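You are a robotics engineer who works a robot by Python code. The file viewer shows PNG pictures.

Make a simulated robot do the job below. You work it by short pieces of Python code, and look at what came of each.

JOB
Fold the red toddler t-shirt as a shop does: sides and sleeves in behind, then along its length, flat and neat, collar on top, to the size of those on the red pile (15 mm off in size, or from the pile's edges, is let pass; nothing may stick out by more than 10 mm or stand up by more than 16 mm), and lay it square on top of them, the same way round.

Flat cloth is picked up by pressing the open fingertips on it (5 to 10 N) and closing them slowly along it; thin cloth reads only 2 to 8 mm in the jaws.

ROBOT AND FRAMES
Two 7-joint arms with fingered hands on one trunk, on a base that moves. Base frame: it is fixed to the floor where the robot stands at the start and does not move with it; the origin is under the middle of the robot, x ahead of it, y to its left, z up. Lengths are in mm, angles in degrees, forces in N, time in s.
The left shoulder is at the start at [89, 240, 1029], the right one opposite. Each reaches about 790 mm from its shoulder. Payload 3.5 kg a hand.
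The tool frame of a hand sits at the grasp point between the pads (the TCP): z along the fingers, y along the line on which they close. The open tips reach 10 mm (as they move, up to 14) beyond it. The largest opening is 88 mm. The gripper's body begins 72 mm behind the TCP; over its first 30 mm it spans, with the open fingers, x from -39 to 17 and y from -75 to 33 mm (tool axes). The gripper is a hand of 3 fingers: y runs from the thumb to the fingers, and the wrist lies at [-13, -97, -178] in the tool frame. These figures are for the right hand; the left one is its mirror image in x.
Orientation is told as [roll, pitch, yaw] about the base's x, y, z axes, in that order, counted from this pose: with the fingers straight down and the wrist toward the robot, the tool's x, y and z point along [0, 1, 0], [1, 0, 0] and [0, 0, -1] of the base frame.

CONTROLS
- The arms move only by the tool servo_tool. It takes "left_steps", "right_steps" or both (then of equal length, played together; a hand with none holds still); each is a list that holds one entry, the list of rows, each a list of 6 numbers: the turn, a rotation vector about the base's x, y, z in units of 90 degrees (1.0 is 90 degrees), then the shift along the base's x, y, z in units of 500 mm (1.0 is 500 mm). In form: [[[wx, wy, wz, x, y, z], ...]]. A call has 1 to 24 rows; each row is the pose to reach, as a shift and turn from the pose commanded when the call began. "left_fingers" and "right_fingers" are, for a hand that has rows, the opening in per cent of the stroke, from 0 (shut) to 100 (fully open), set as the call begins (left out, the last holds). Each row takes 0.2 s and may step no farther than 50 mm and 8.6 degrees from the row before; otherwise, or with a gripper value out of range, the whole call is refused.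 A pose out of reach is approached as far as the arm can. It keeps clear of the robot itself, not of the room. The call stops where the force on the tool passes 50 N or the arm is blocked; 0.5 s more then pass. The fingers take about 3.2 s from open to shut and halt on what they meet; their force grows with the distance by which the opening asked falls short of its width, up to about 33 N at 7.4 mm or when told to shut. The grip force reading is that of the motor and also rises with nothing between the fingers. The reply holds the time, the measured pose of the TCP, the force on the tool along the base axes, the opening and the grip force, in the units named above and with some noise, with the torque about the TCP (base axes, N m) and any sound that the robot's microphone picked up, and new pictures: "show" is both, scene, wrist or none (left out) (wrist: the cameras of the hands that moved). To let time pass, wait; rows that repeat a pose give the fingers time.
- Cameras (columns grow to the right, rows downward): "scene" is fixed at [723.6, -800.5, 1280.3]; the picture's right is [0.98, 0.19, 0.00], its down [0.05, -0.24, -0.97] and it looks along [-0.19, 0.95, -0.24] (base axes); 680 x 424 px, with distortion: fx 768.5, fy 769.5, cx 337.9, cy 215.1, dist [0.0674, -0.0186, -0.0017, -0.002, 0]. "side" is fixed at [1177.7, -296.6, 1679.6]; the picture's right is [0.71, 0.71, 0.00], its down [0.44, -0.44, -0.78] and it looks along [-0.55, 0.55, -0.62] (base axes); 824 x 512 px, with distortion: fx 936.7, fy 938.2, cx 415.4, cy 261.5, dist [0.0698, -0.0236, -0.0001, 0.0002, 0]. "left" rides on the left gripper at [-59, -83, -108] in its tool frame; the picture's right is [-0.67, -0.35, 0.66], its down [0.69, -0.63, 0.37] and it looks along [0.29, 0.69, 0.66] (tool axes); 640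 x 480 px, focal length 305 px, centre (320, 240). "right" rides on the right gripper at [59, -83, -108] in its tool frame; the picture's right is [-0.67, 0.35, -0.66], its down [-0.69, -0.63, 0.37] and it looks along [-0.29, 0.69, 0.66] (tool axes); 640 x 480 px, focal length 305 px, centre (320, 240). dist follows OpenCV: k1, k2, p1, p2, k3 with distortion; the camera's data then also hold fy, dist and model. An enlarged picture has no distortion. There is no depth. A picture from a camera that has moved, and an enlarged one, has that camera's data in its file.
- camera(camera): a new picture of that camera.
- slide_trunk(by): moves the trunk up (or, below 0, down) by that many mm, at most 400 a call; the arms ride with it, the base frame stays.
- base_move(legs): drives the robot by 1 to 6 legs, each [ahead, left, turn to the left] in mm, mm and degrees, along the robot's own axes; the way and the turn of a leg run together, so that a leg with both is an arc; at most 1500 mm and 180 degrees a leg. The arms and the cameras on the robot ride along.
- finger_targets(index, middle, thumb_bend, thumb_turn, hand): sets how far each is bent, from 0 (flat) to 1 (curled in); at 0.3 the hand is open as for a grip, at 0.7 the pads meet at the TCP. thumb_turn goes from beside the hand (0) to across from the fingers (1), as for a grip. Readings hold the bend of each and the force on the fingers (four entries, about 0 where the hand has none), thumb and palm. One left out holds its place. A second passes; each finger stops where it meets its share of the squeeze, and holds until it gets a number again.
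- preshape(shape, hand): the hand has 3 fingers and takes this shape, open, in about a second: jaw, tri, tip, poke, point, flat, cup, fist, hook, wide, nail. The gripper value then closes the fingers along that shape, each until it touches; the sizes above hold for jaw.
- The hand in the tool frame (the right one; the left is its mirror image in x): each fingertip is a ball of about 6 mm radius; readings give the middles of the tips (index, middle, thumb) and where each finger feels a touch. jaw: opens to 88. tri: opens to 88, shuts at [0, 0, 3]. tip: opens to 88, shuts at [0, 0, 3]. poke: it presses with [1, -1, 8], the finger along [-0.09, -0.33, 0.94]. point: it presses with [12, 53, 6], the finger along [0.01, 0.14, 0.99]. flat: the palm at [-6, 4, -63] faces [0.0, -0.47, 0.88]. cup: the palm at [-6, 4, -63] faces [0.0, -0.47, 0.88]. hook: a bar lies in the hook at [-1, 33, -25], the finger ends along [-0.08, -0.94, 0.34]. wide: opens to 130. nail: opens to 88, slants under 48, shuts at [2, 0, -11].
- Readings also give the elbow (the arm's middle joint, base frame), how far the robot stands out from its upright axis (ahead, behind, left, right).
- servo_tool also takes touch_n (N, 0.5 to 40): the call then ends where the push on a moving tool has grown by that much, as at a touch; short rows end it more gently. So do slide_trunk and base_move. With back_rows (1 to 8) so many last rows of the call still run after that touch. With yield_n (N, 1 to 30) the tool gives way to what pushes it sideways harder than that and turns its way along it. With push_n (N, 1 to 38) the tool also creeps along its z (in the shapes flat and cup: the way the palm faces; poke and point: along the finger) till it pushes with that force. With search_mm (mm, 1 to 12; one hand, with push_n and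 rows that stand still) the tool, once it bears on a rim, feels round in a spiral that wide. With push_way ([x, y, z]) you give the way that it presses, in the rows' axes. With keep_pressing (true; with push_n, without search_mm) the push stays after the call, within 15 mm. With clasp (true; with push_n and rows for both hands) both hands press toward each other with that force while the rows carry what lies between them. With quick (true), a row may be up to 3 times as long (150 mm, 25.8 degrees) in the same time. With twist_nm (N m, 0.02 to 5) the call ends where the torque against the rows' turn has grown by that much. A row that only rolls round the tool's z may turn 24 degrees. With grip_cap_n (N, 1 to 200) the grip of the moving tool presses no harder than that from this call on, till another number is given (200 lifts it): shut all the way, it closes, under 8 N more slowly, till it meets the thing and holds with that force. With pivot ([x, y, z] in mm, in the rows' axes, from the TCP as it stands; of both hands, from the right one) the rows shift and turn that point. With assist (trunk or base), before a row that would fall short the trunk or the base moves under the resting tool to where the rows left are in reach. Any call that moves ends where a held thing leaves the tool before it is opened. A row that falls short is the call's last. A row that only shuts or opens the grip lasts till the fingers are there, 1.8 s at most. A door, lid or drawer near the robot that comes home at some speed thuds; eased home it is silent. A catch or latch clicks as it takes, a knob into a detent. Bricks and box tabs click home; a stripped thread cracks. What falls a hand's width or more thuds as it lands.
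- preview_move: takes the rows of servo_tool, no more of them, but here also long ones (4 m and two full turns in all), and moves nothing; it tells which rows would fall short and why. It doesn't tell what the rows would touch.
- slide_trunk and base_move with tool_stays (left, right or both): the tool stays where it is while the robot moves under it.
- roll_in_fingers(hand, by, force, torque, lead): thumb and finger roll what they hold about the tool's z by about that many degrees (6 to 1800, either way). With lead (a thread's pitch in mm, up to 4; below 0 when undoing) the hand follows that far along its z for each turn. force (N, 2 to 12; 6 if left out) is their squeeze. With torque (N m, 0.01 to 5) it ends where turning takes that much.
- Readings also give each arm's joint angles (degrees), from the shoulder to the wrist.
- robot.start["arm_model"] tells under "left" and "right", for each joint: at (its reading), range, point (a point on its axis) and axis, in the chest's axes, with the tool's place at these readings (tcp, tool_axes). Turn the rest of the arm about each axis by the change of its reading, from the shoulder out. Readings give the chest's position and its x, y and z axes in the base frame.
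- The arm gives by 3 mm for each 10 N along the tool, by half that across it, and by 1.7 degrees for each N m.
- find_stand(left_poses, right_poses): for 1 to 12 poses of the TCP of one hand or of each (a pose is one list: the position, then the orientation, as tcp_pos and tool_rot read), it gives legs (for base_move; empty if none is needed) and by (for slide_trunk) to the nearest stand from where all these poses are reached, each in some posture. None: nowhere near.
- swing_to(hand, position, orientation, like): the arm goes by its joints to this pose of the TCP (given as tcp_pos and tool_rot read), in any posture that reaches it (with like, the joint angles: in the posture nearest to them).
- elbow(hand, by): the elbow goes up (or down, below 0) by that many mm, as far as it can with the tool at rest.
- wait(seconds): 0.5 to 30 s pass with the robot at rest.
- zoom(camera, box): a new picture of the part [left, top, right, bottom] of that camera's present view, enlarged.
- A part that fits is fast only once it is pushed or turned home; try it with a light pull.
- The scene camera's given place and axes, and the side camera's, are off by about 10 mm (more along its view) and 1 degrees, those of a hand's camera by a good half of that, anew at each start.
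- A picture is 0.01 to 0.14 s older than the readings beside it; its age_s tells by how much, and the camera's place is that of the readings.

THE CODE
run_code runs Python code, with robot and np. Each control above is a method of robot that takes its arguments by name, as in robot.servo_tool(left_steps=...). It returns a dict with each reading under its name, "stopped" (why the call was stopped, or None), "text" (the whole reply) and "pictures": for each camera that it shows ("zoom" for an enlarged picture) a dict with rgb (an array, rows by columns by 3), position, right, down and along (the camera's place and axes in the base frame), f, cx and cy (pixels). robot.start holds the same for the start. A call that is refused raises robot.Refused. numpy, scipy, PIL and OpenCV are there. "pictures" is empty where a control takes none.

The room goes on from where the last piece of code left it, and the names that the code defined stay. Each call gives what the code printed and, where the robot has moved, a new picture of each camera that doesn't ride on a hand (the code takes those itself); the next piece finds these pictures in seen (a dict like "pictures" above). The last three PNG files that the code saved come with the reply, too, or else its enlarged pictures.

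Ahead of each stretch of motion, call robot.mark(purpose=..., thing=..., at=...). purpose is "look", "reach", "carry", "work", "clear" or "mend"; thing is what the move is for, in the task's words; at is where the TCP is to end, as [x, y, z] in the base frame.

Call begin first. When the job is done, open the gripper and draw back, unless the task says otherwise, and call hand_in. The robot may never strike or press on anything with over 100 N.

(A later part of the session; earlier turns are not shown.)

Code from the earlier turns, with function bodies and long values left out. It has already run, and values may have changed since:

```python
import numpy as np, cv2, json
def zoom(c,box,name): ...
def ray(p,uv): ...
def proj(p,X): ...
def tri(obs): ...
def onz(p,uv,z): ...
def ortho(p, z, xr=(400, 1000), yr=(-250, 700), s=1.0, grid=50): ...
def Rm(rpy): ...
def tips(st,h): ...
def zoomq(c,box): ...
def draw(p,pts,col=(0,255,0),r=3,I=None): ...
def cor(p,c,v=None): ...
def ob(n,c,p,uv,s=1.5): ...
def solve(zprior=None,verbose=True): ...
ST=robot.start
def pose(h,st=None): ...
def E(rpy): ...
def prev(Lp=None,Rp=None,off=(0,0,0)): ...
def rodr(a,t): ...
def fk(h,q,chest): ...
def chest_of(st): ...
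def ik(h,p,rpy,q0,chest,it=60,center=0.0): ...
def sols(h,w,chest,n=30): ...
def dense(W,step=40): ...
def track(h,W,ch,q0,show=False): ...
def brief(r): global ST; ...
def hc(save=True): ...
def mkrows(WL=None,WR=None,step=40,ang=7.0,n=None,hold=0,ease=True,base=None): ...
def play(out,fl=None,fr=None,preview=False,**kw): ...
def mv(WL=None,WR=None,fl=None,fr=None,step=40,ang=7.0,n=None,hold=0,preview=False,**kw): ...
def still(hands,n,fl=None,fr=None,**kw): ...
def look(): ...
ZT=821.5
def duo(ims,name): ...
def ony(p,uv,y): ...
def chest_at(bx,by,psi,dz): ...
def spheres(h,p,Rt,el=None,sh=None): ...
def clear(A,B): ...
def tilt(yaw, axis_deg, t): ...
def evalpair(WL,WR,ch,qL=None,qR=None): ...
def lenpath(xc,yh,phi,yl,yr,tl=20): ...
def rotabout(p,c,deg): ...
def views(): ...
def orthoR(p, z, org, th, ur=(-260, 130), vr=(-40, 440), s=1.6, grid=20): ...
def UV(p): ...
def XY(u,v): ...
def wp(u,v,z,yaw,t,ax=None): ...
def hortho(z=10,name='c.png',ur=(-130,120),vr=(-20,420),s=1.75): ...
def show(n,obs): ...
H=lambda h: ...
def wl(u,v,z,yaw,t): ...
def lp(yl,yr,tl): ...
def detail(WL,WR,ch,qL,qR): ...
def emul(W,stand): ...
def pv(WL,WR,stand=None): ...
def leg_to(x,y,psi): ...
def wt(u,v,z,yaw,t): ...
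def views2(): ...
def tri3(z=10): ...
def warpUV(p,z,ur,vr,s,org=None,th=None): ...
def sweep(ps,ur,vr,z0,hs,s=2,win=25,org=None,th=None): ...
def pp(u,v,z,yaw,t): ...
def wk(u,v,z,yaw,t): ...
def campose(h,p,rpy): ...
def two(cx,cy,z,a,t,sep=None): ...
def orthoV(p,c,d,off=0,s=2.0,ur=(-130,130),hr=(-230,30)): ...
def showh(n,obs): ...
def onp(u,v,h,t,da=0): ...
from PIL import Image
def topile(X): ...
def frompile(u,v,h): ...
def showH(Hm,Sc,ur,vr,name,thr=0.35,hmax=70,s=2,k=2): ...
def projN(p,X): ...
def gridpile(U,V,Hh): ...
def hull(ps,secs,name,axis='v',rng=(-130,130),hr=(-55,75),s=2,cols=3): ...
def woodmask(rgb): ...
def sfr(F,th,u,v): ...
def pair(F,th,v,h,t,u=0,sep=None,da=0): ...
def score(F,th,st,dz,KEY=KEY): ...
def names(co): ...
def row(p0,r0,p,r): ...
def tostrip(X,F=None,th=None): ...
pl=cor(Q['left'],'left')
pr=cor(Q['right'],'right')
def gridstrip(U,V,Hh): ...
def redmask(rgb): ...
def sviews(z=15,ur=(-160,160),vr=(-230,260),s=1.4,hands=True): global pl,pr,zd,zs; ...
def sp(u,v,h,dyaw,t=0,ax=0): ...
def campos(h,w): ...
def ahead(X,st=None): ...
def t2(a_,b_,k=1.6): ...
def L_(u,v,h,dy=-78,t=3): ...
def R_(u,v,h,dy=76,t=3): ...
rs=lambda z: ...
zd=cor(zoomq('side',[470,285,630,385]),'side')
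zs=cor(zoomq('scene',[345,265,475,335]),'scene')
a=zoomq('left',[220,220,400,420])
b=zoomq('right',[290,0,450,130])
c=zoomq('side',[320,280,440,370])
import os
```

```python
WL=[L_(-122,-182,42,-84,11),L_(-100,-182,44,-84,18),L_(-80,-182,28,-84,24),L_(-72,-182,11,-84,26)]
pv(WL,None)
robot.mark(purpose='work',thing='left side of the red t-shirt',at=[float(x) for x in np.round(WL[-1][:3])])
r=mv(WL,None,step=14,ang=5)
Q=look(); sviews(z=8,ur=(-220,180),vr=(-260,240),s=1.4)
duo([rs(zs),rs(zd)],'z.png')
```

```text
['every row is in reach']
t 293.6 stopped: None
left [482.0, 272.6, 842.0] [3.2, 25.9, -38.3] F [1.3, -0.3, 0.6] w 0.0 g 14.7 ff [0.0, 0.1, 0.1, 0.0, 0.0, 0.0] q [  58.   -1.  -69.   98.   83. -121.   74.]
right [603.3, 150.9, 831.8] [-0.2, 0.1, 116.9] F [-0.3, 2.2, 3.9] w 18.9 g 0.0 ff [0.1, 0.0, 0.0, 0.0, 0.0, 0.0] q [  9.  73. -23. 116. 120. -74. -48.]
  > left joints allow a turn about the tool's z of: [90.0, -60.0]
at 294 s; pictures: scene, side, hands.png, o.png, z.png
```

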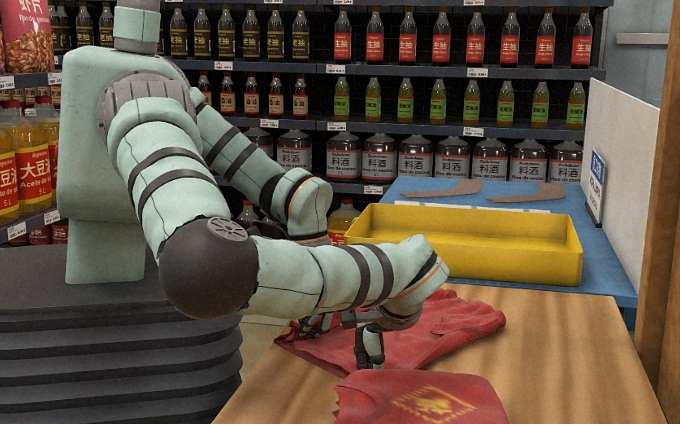

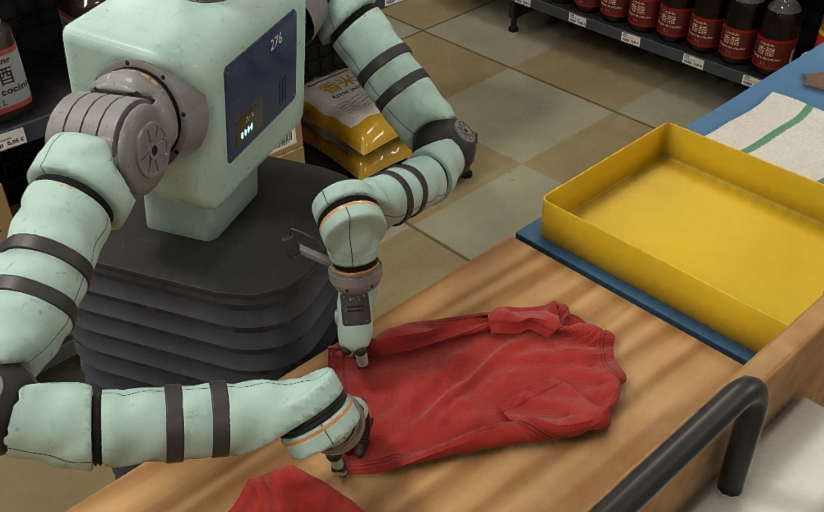

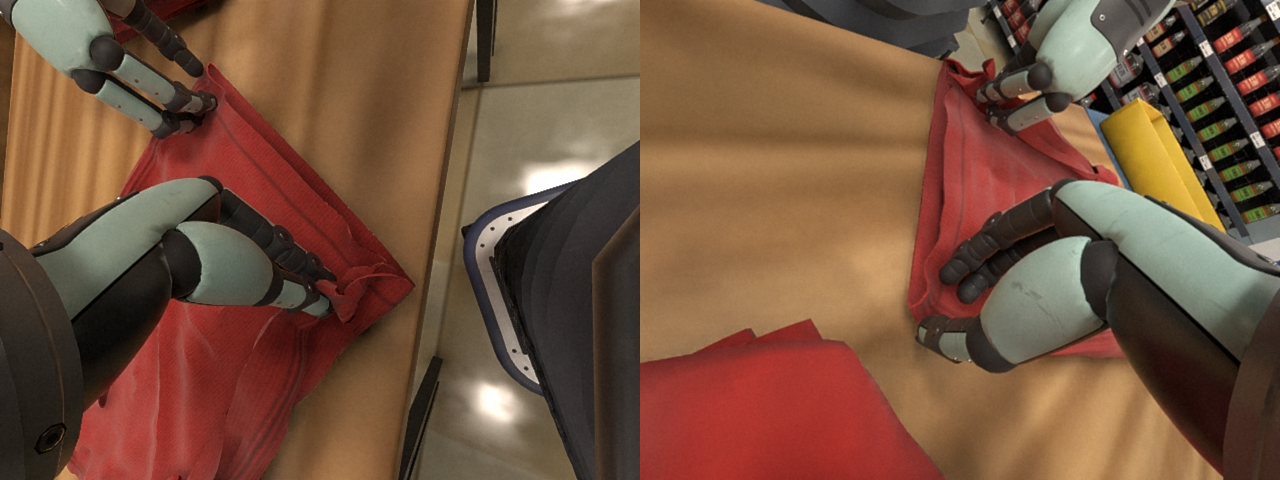

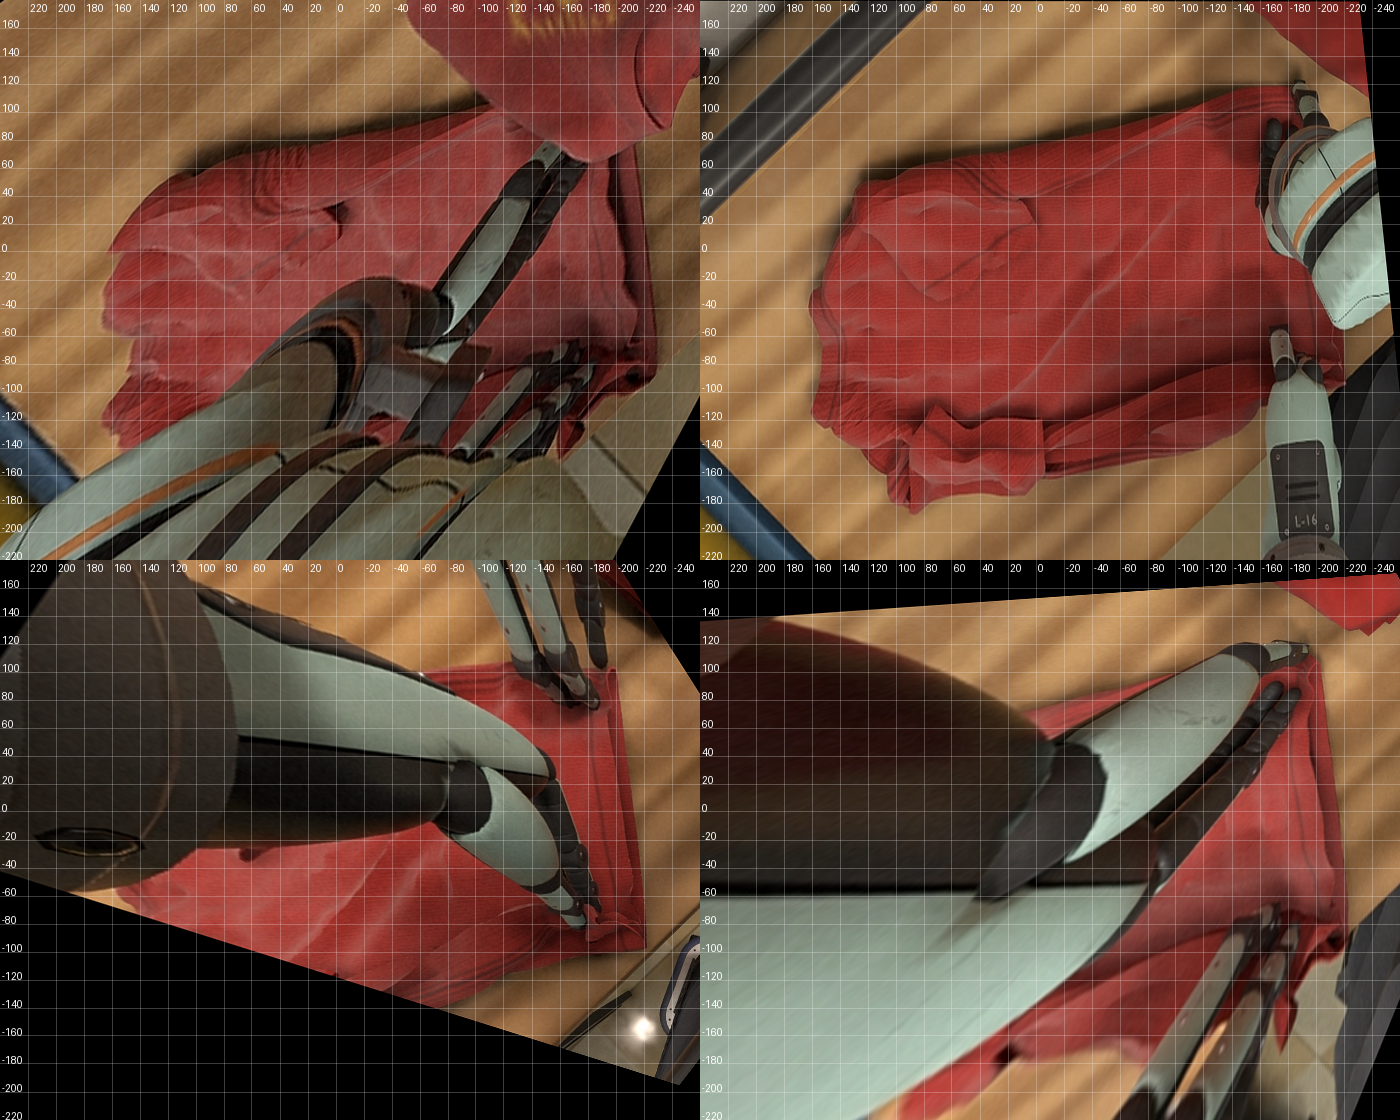

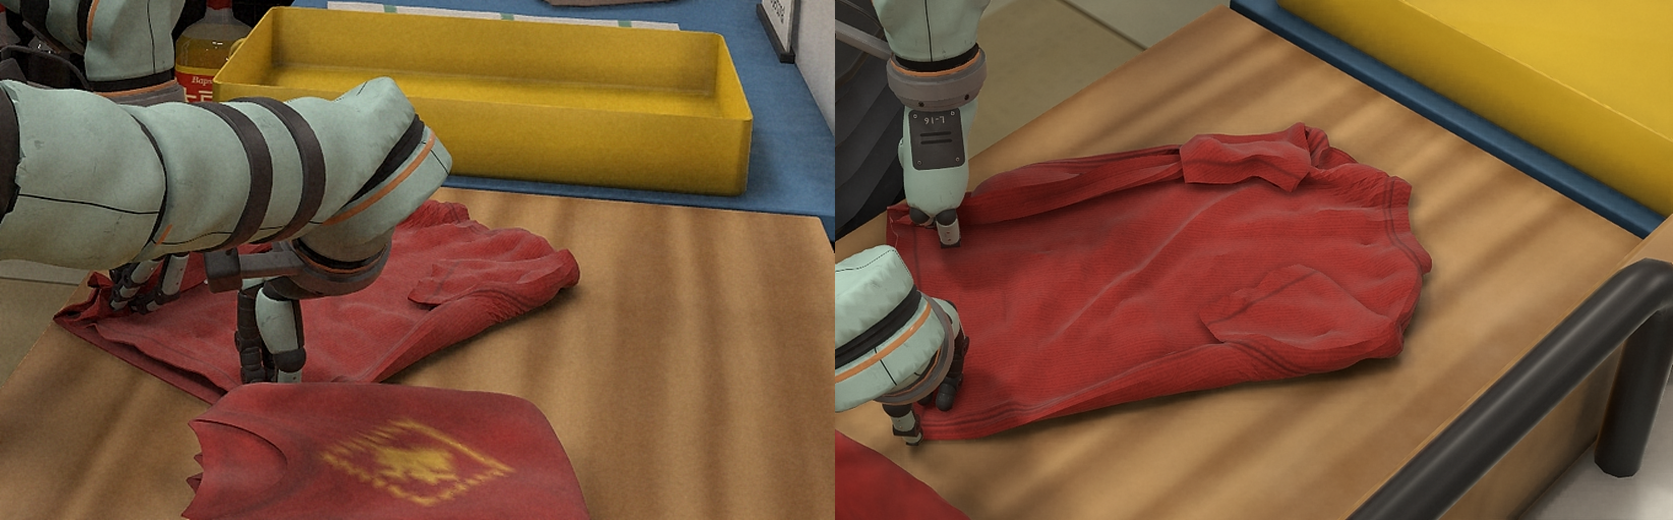

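```python
a=cor(zoomq('left',[230,210,430,380]),'left'); b=cor(zoomq('right',[280,30,450,160]),'right'); c=cor(zoomq('scene',[265,295,355,370]),'scene'); d=cor(zoomq('side',[315,300,445,400]),'side')
Image.fromarray(np.vstack([np.pad(np.hstack([rs(a),rs(b)]),((0,0),(0,0),(0,0)))[:, :1280],np.hstack([rs(c),rs(d)])[:, :1280]])).save('z.png')
print(rs(a).shape,rs(b).shape,rs(c).shape,rs(d).shape)
for nm,p,uv in [('L corner',pl,(414,286)),('R corner',pl,(211,64))]:
    print(nm,[tostrip(onz(p,uv,ZT+z)) for z in (1,4,8)])
print([tostrip(onz(pr,uv,ZT+z)) for uv in [(303,60),(267,305)] for z in (1,4,8)])
```

```text
(520, 693, 3) (520, 693, 3) (520, 835, 3) (520, 838, 3)
L corner [array([ -96.7, -219.4,    1. ]), array([ -96.7, -220.1,    4. ]), array([ -96.8, -221. ,    8. ])]
R corner [array([ 110. , -196.7,    1. ]), array([ 106. , -197.8,    4. ]), array([ 100.8, -199.3,    8. ])]
[array([-103.9, -220.3,    1. ]), array([ -97.3, -221.4,    4. ]), array([ -88.4, -222.8,    8. ]), array([ 104.1, -198.3,    1. ]), array([ 105.5, -199.9,    4. ]), array([ 107.3, -202.1,    8. ])]
at 294 s; pictures: z.png
```

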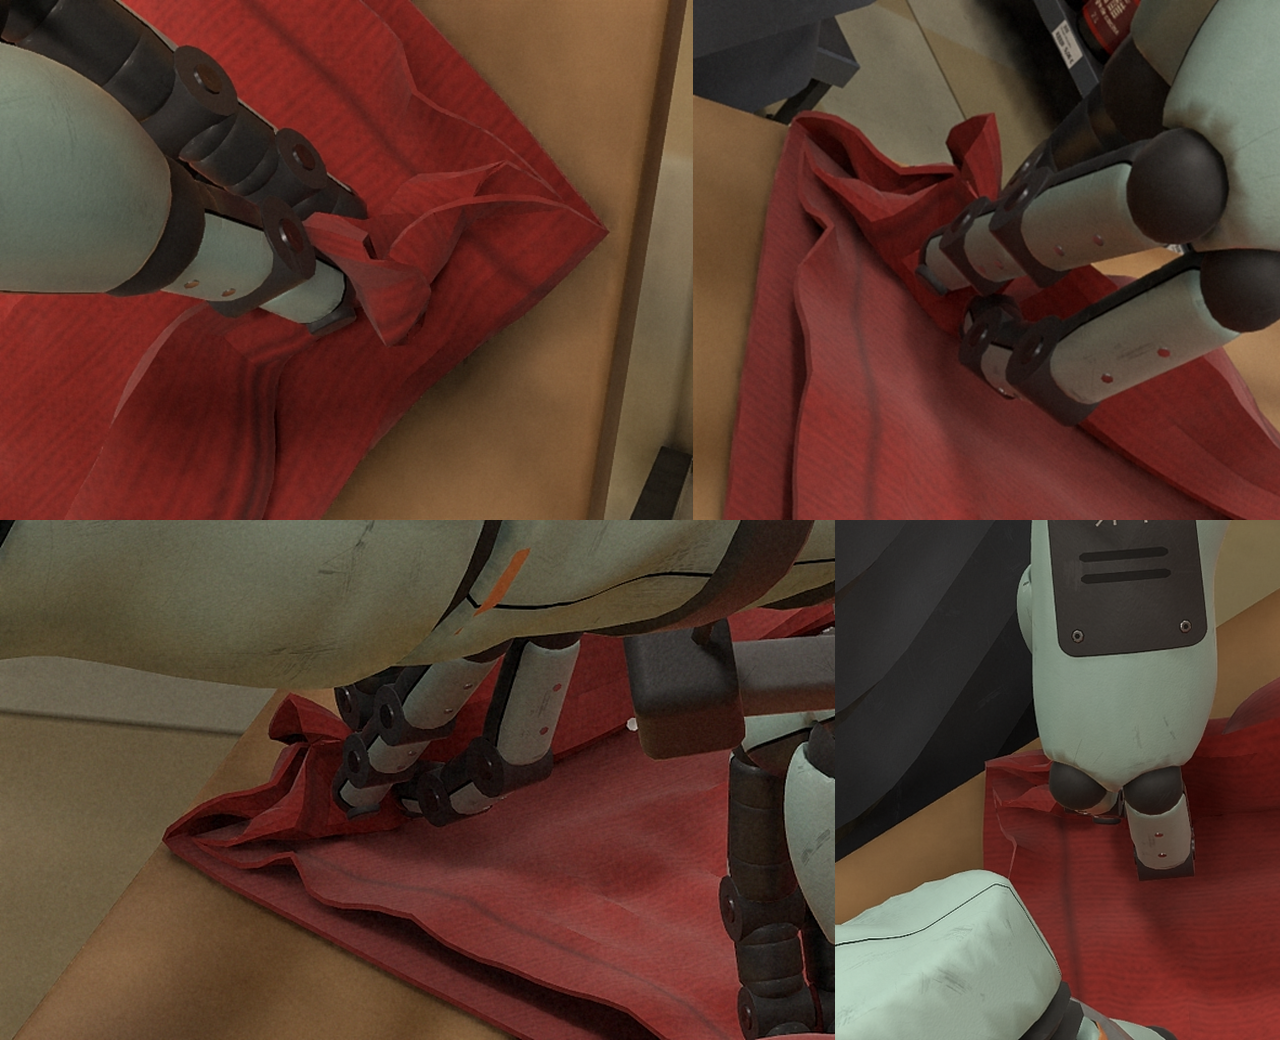

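```python
WL=[L_(-66,-182,10,-84,21),L_(-54,-182,10,-84,12)]
robot.mark(purpose='clear',thing='left side of the red t-shirt',at=[float(x) for x in np.round(WL[-1][:3])])
r=mv(WL,None,fl=38,step=3.2,ang=2.5)
Q=look()
def four(bl,br,bs,bd,name='z.png'):
    global a,b,c,d
    a=cor(zoomq('left',bl),'left'); b=cor(zoomq('right',br),'right'); c=cor(zoomq('scene',bs),'scene'); d=cor(zoomq('side',bd),'side')
    t=np.hstack([rs(a),rs(b)]); bt=np.hstack([rs(c),rs(d)]); W=max(t.shape[1],bt.shape[1])
    pad=lambda x:np.pad(x,((0,0),(0,W-x.shape[1]),(0,0)))
    Image.fromarray(np.vstack([pad(t),pad(bt)])).save(name)
four([230,200,450,400],[280,30,450,160],[265,295,355,370],[315,300,445,400])
```

```text
t 296.2 stopped: None
left [495.0, 260.2, 841.7] [1.4, 12.0, -38.9] F [0.0, -0.6, 0.4] w 33.3 g 0.0 ff [0.0, 0.1, 0.0, 0.0, 0.0, 0.1] q [  53.    2.  -69.  105.   65. -107.   65.]
right [603.2, 150.9, 832.2] [-0.2, 0.1, 116.9] F [-0.1, 1.9, 4.8] w 17.3 g 0.0 ff [0.0, 0.0, 0.1, 0.0, 0.1, 0.1] q [  9.  73. -23. 116. 120. -74. -48.]
  > left joints allow a turn about the tool's z of: [110.0, -40.0]
at 296 s; pictures: scene, side, tips.png, hands.png, z.png
```

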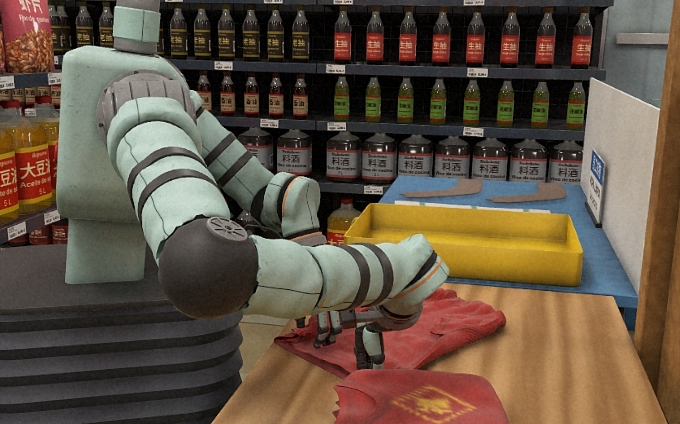

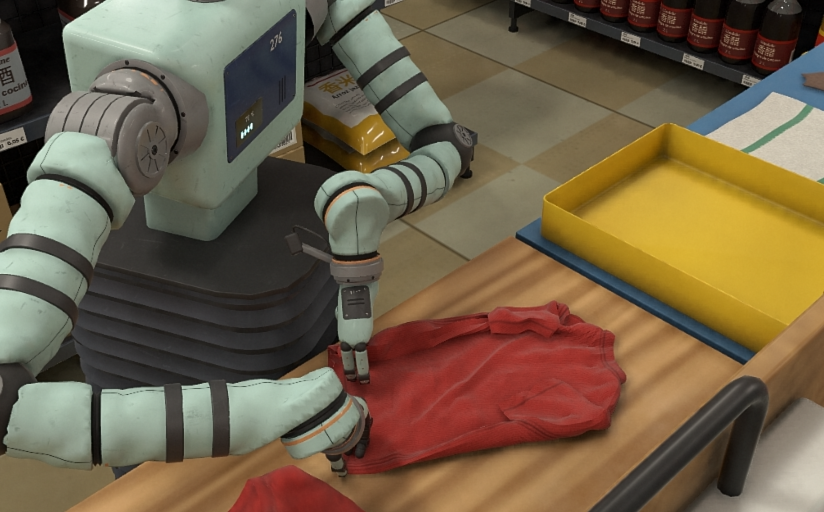

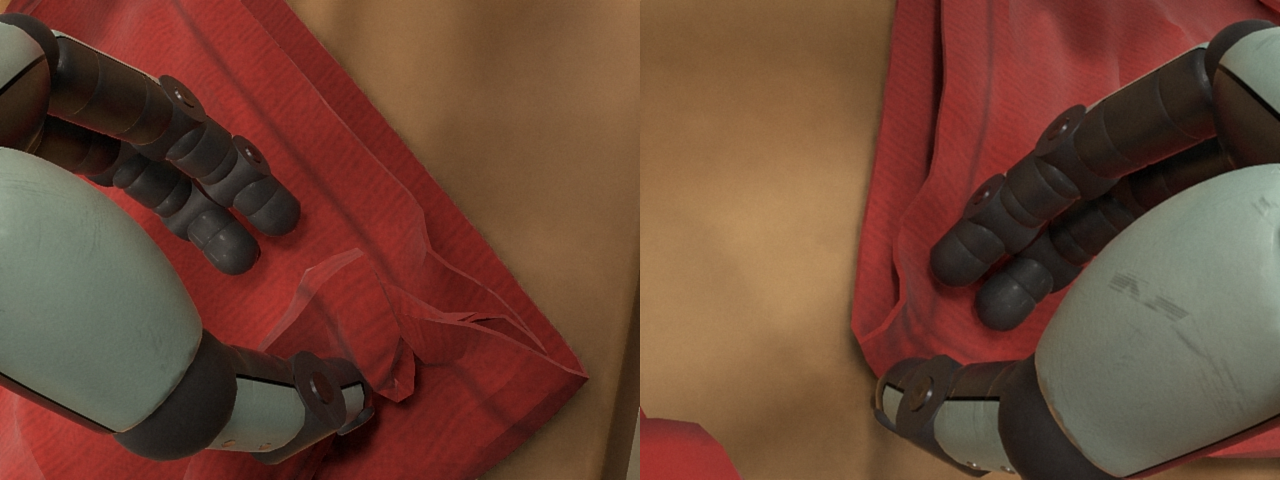

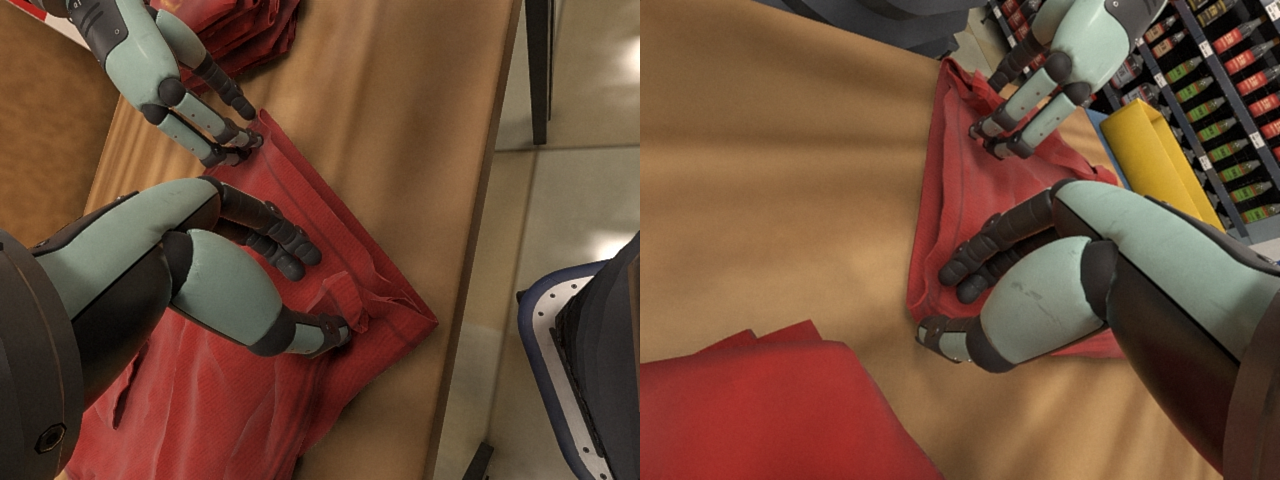

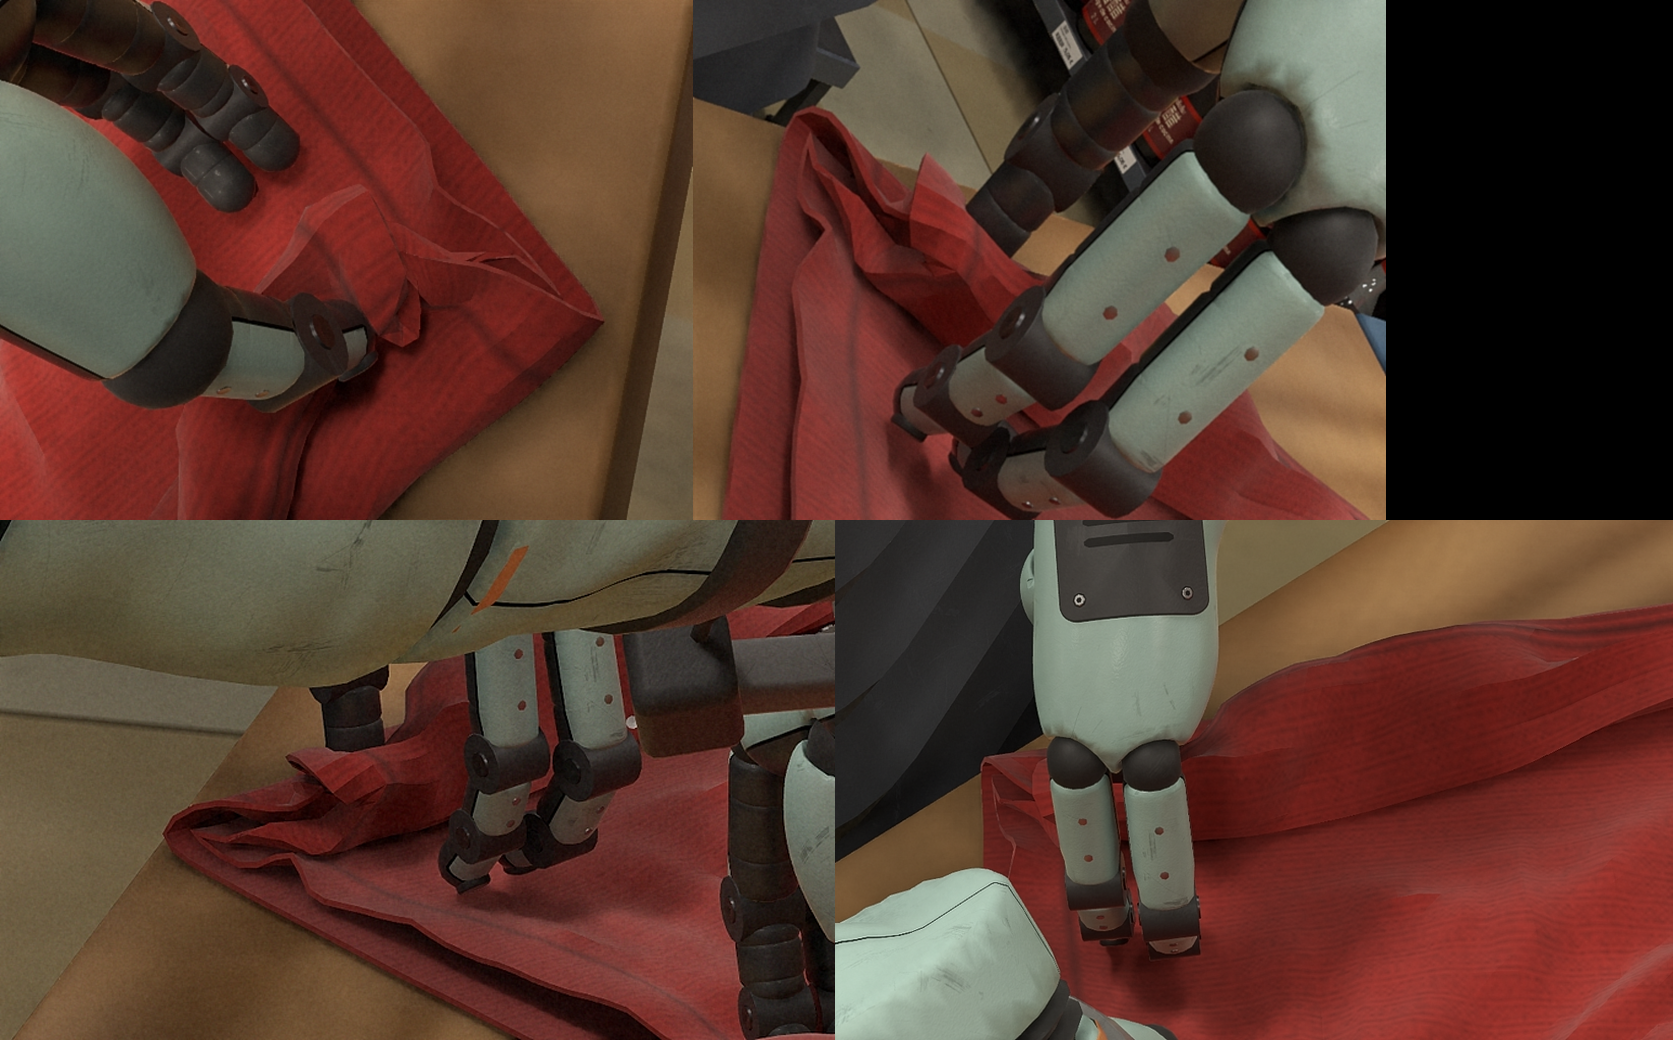

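```python
def zz(p,uv):
    s=p['rgb'].shape[0]/520; return (p,(uv[0]*s,uv[1]*s))
X,e=tri([zz(a,(403,345)),zz(b,(234,153)),zz(c,(287,238))]); print('tab tip',tostrip(X),e)
X,e=tri([zz(a,(602,322)),zz(b,(105,110)),zz(c,(165,312))]); print('fold',tostrip(X),e)
X,e=tri([zz(a,(362,186)),zz(c,(348,283))]); print('tab inner',tostrip(X),e)
print([ (k,ST[k]) for k in ST if 'tip' in k])
for k in ST:
    if 'fingertips' in k:
        print(k,[tostrip(x) for x in np.array(ST[k]).reshape(-1,3)])
```

```text
tab tip [ -85.1 -198.1   23.1] [3.1, 3.0, 2.1]
fold [ -95.7 -221.9    6.4] [0.6, 1.0, 1.2]
tab inner [ -55.6 -200.5   20.8] [0.5, 0.5]
[('left_fingertips', [[-4.7, 22.9, 3.4], [9.3, 23.0, 3.5], [0.3, -24.1, 3.3]]), ('right_fingertips', [[4.6, 13.9, 2.1], [-9.8, 15.3, 4.2], [-0.2, -16.5, 2.9]])]
left_fingertips [array([-240.1, -702.7, -818.1]), array([-230.3, -692.8, -818. ]), array([-203.4, -732.4, -818.2])]
right_fingertips [array([-227.2, -702.5, -819.4]), array([-238.4, -711.7, -817.3]), array([-209.1, -727.4, -818.6])]
at 296 s; pictures: none, as the robot has not moved
```

```python
WL=[L_(-74,-184,14,-84,5),L_(-76,-197,13,-84,3),L_(-45,-199,14,-84,3),L_(-12,-199,12,-84,3)]
robot.mark(purpose='work',thing='left side of the red t-shirt',at=[float(x) for x in np.round(WL[-1][:3])])
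r=mv(WL,None,step=11,ang=4)
Q=look()
four([230,200,490,430],[280,30,450,160],[265,295,355,370],[315,300,445,400])
```

```text
t 298.7 stopped: None
left [513.4, 217.7, 842.8] [0.2, 3.1, -38.9] F [-0.8, -0.5, 0.4] w 33.3 g 0.1 ff [0.0, 0.0, 0.0, 0.1, 0.1, 0.1] q [ 51.  -1. -70. 101.  53. -95.  61.]
right [603.2, 150.6, 832.1] [-0.2, 0.1, 116.9] F [-0.5, 1.2, 4.3] w 18.2 g 0.1 ff [0.0, 0.0, 0.1, 0.0, 0.0, 0.0] q [  9.  73. -23. 116. 120. -74. -48.]
  > left joints allow a turn about the tool's z of: [100.0, -30.0]
at 299 s; pictures: scene, side, tips.png, hands.png, z.png
```

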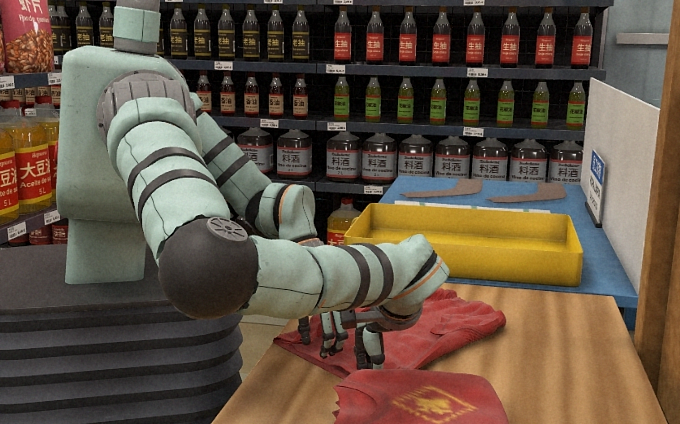

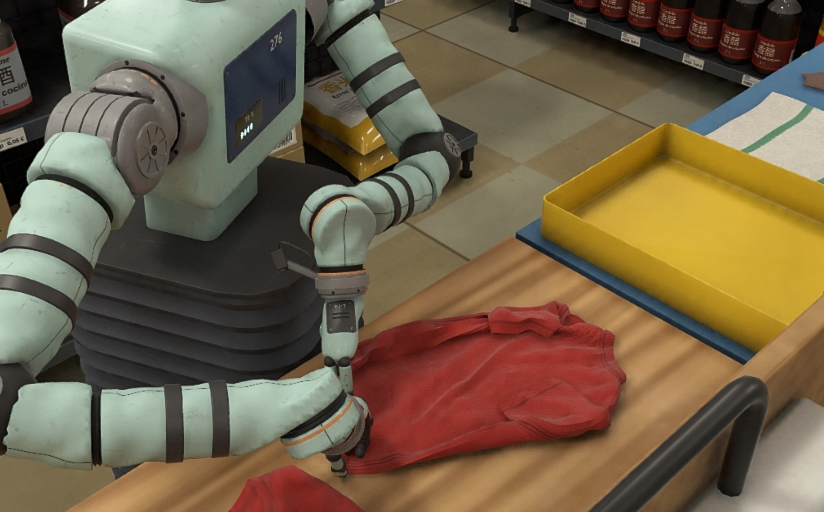

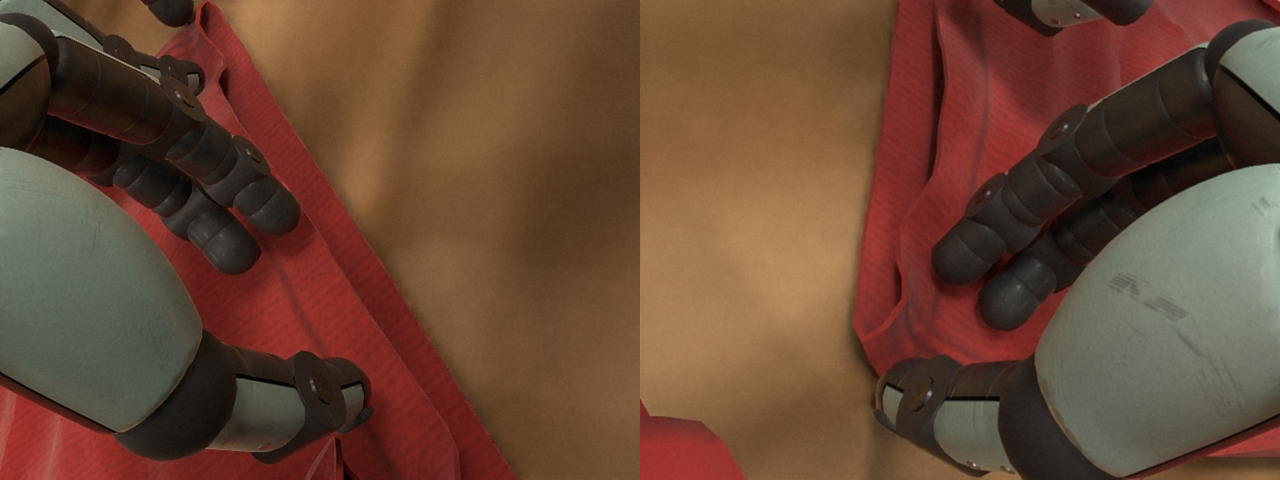

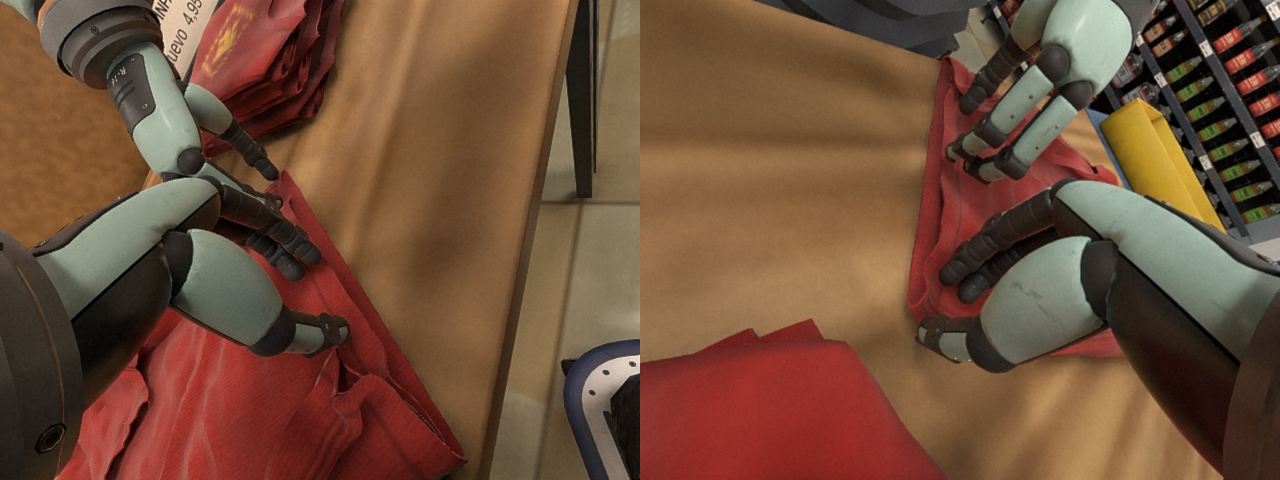

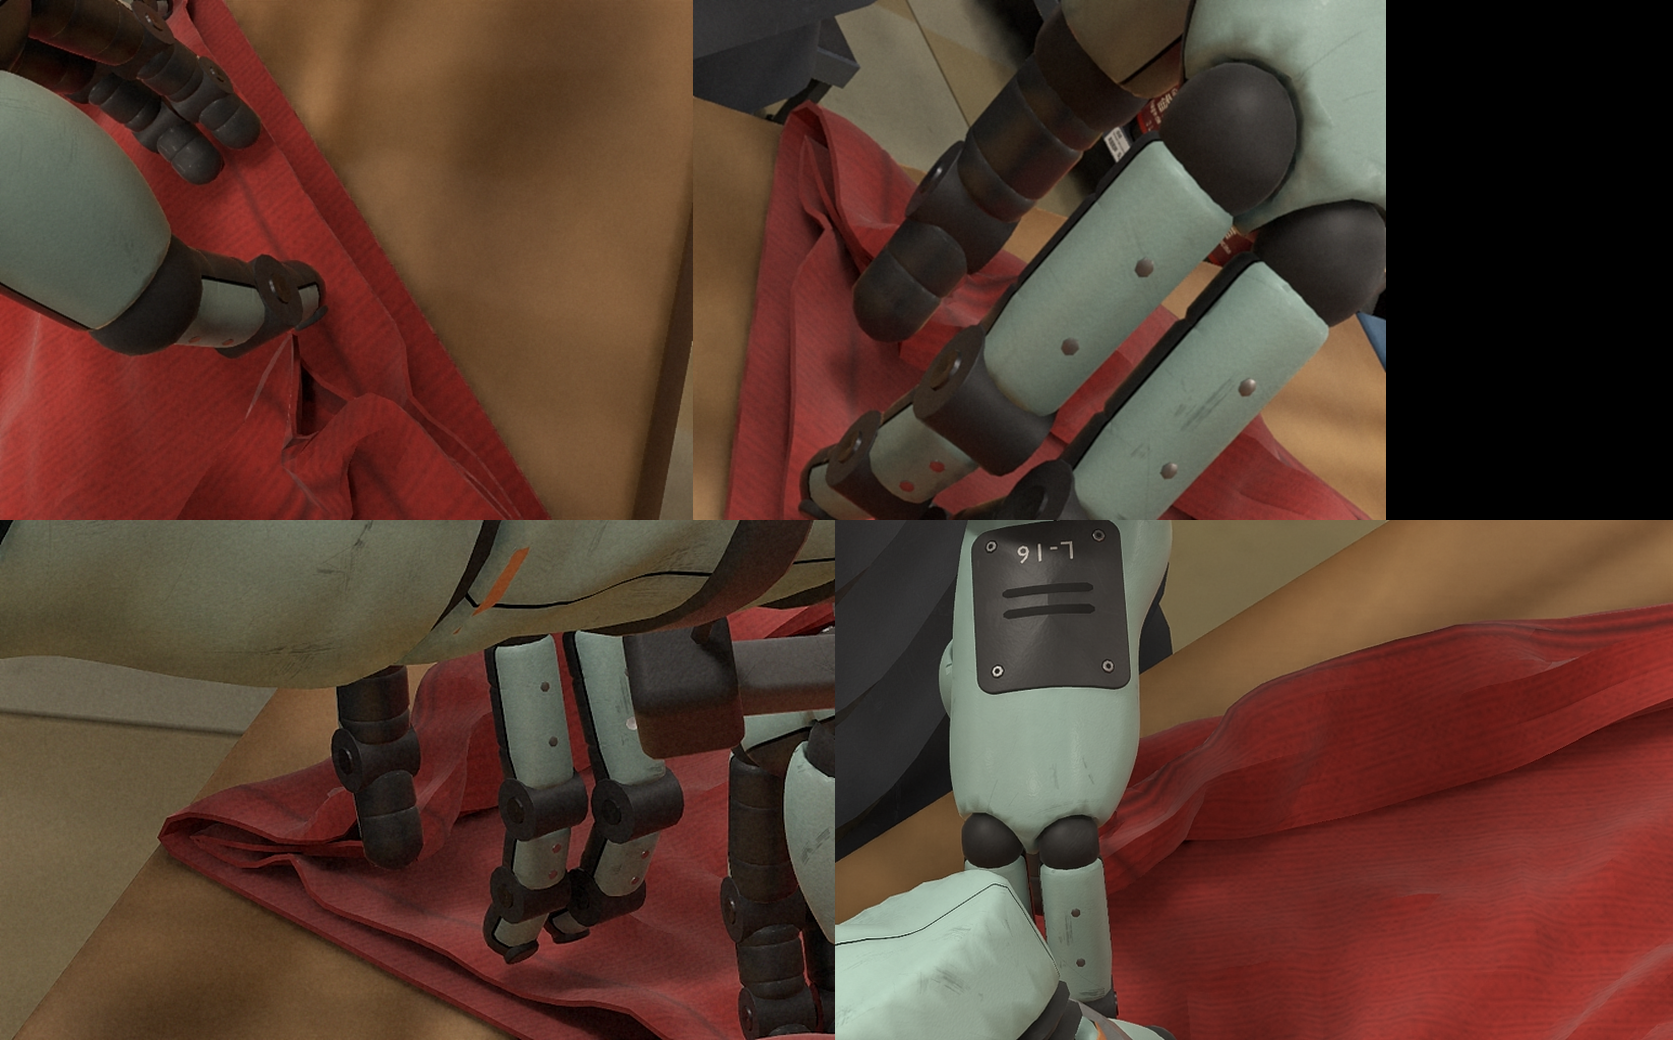

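```python
WL=[L_(-12,-199,45,-84,3),L_(-70,-130,70,-82,3),L_(-150,0,70,-76,3),L_(-185,50,55,-74,3)]
WR=[R_(100,-182,40,72,0),R_(85,-110,65,72,1),R_(45,10,65,72,3),R_(20,60,55,72,3)]
pv(WL,WR)
print(detail(WL,WR,chest_of(ST),ST['left_joint angles'],ST['right_joint angles']))
```

```text
['every row is in reach']
[513. 218. 876.] [ 59.   1. -70. 104.  60. -97.  68.] 0 24 [ 300.  169. -151.] | [ 11.  77. -20. 119. 126. -76. -44.] 0 25 | 16
[521. 308. 902.] [ 58.  15. -63. 116.  68. -99.  65.] 0 28 [ 316.  245. -140.] | [ 31.  70. -30. 112. 125. -83. -33.] 0 32 | 57
[556. 456. 902.] [ 53.  35. -52. 117.  75. -89.  48.] 0 27 [ 298.  354. -123.] | [ 52.  51. -41.  92. 119. -89. -27.] 0 45 | 93
[567. 516. 886.] [ 50.  41. -48. 113.  76. -82.  38.] 0 31 [ 280.  386. -122.] | [ 58.  41. -44.  79. 116. -89. -29.] 0 48 | 103
None
at 299 s; pictures: scene, side
```

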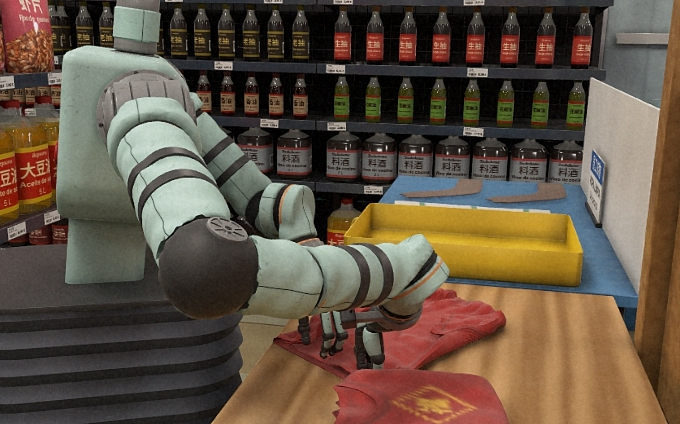

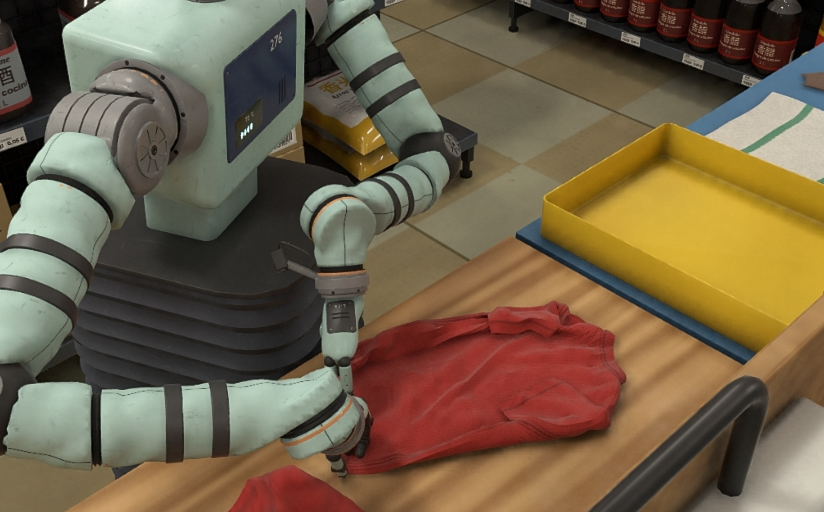

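```python
WL=[L_(-20,-197,45,-84,3),L_(-75,-130,70,-82,3),L_(-150,10,72,-76,3),L_(-185,85,55,-74,3)]
WR=[R_(100,-182,38,72,0),R_(88,-110,65,72,1),R_(45,15,68,72,3),R_(20,85,55,72,3)]
pv(WL,WR)
robot.mark(purpose='reach',thing='left sleeve of the red t-shirt',at=[float(x) for x in np.round(WL[-1][:3])])
r=mv(WL,WR,fl=40,fr=22,step=35,ang=6)
Q=look(); sviews(z=10,ur=(-220,180),vr=(-260,240),s=1.4)
duo([rs(zs),rs(zd)],'z.png')
```

```text
['every row is in reach']
t 302.4 stopped: None
left [591.1, 540.3, 887.0] [0.6, 2.6, -29.2] F [0.6, -0.2, 0.3] w 34.6 g 0.1 ff [0.0, 0.0, 0.1, 0.0, 0.0, 0.0] q [ 47.  37. -40. 107.  78. -87.  30.]
right [736.3, 396.8, 884.7] [-0.7, 2.9, 117.2] F [1.1, 1.0, 2.3] w 19.2 g 0.0 ff [0.1, 0.1, 0.0, 0.0, 0.1, 0.0] q [ 61.  38. -44.  72. 117. -90. -32.]
  > left joints allow a turn about the tool's z of: [260.0, -100.0]
  > right joints allow a turn about the tool's z of: [150.0, -60.0]
at 302 s; pictures: scene, side, hands.png, o.png, z.png
```

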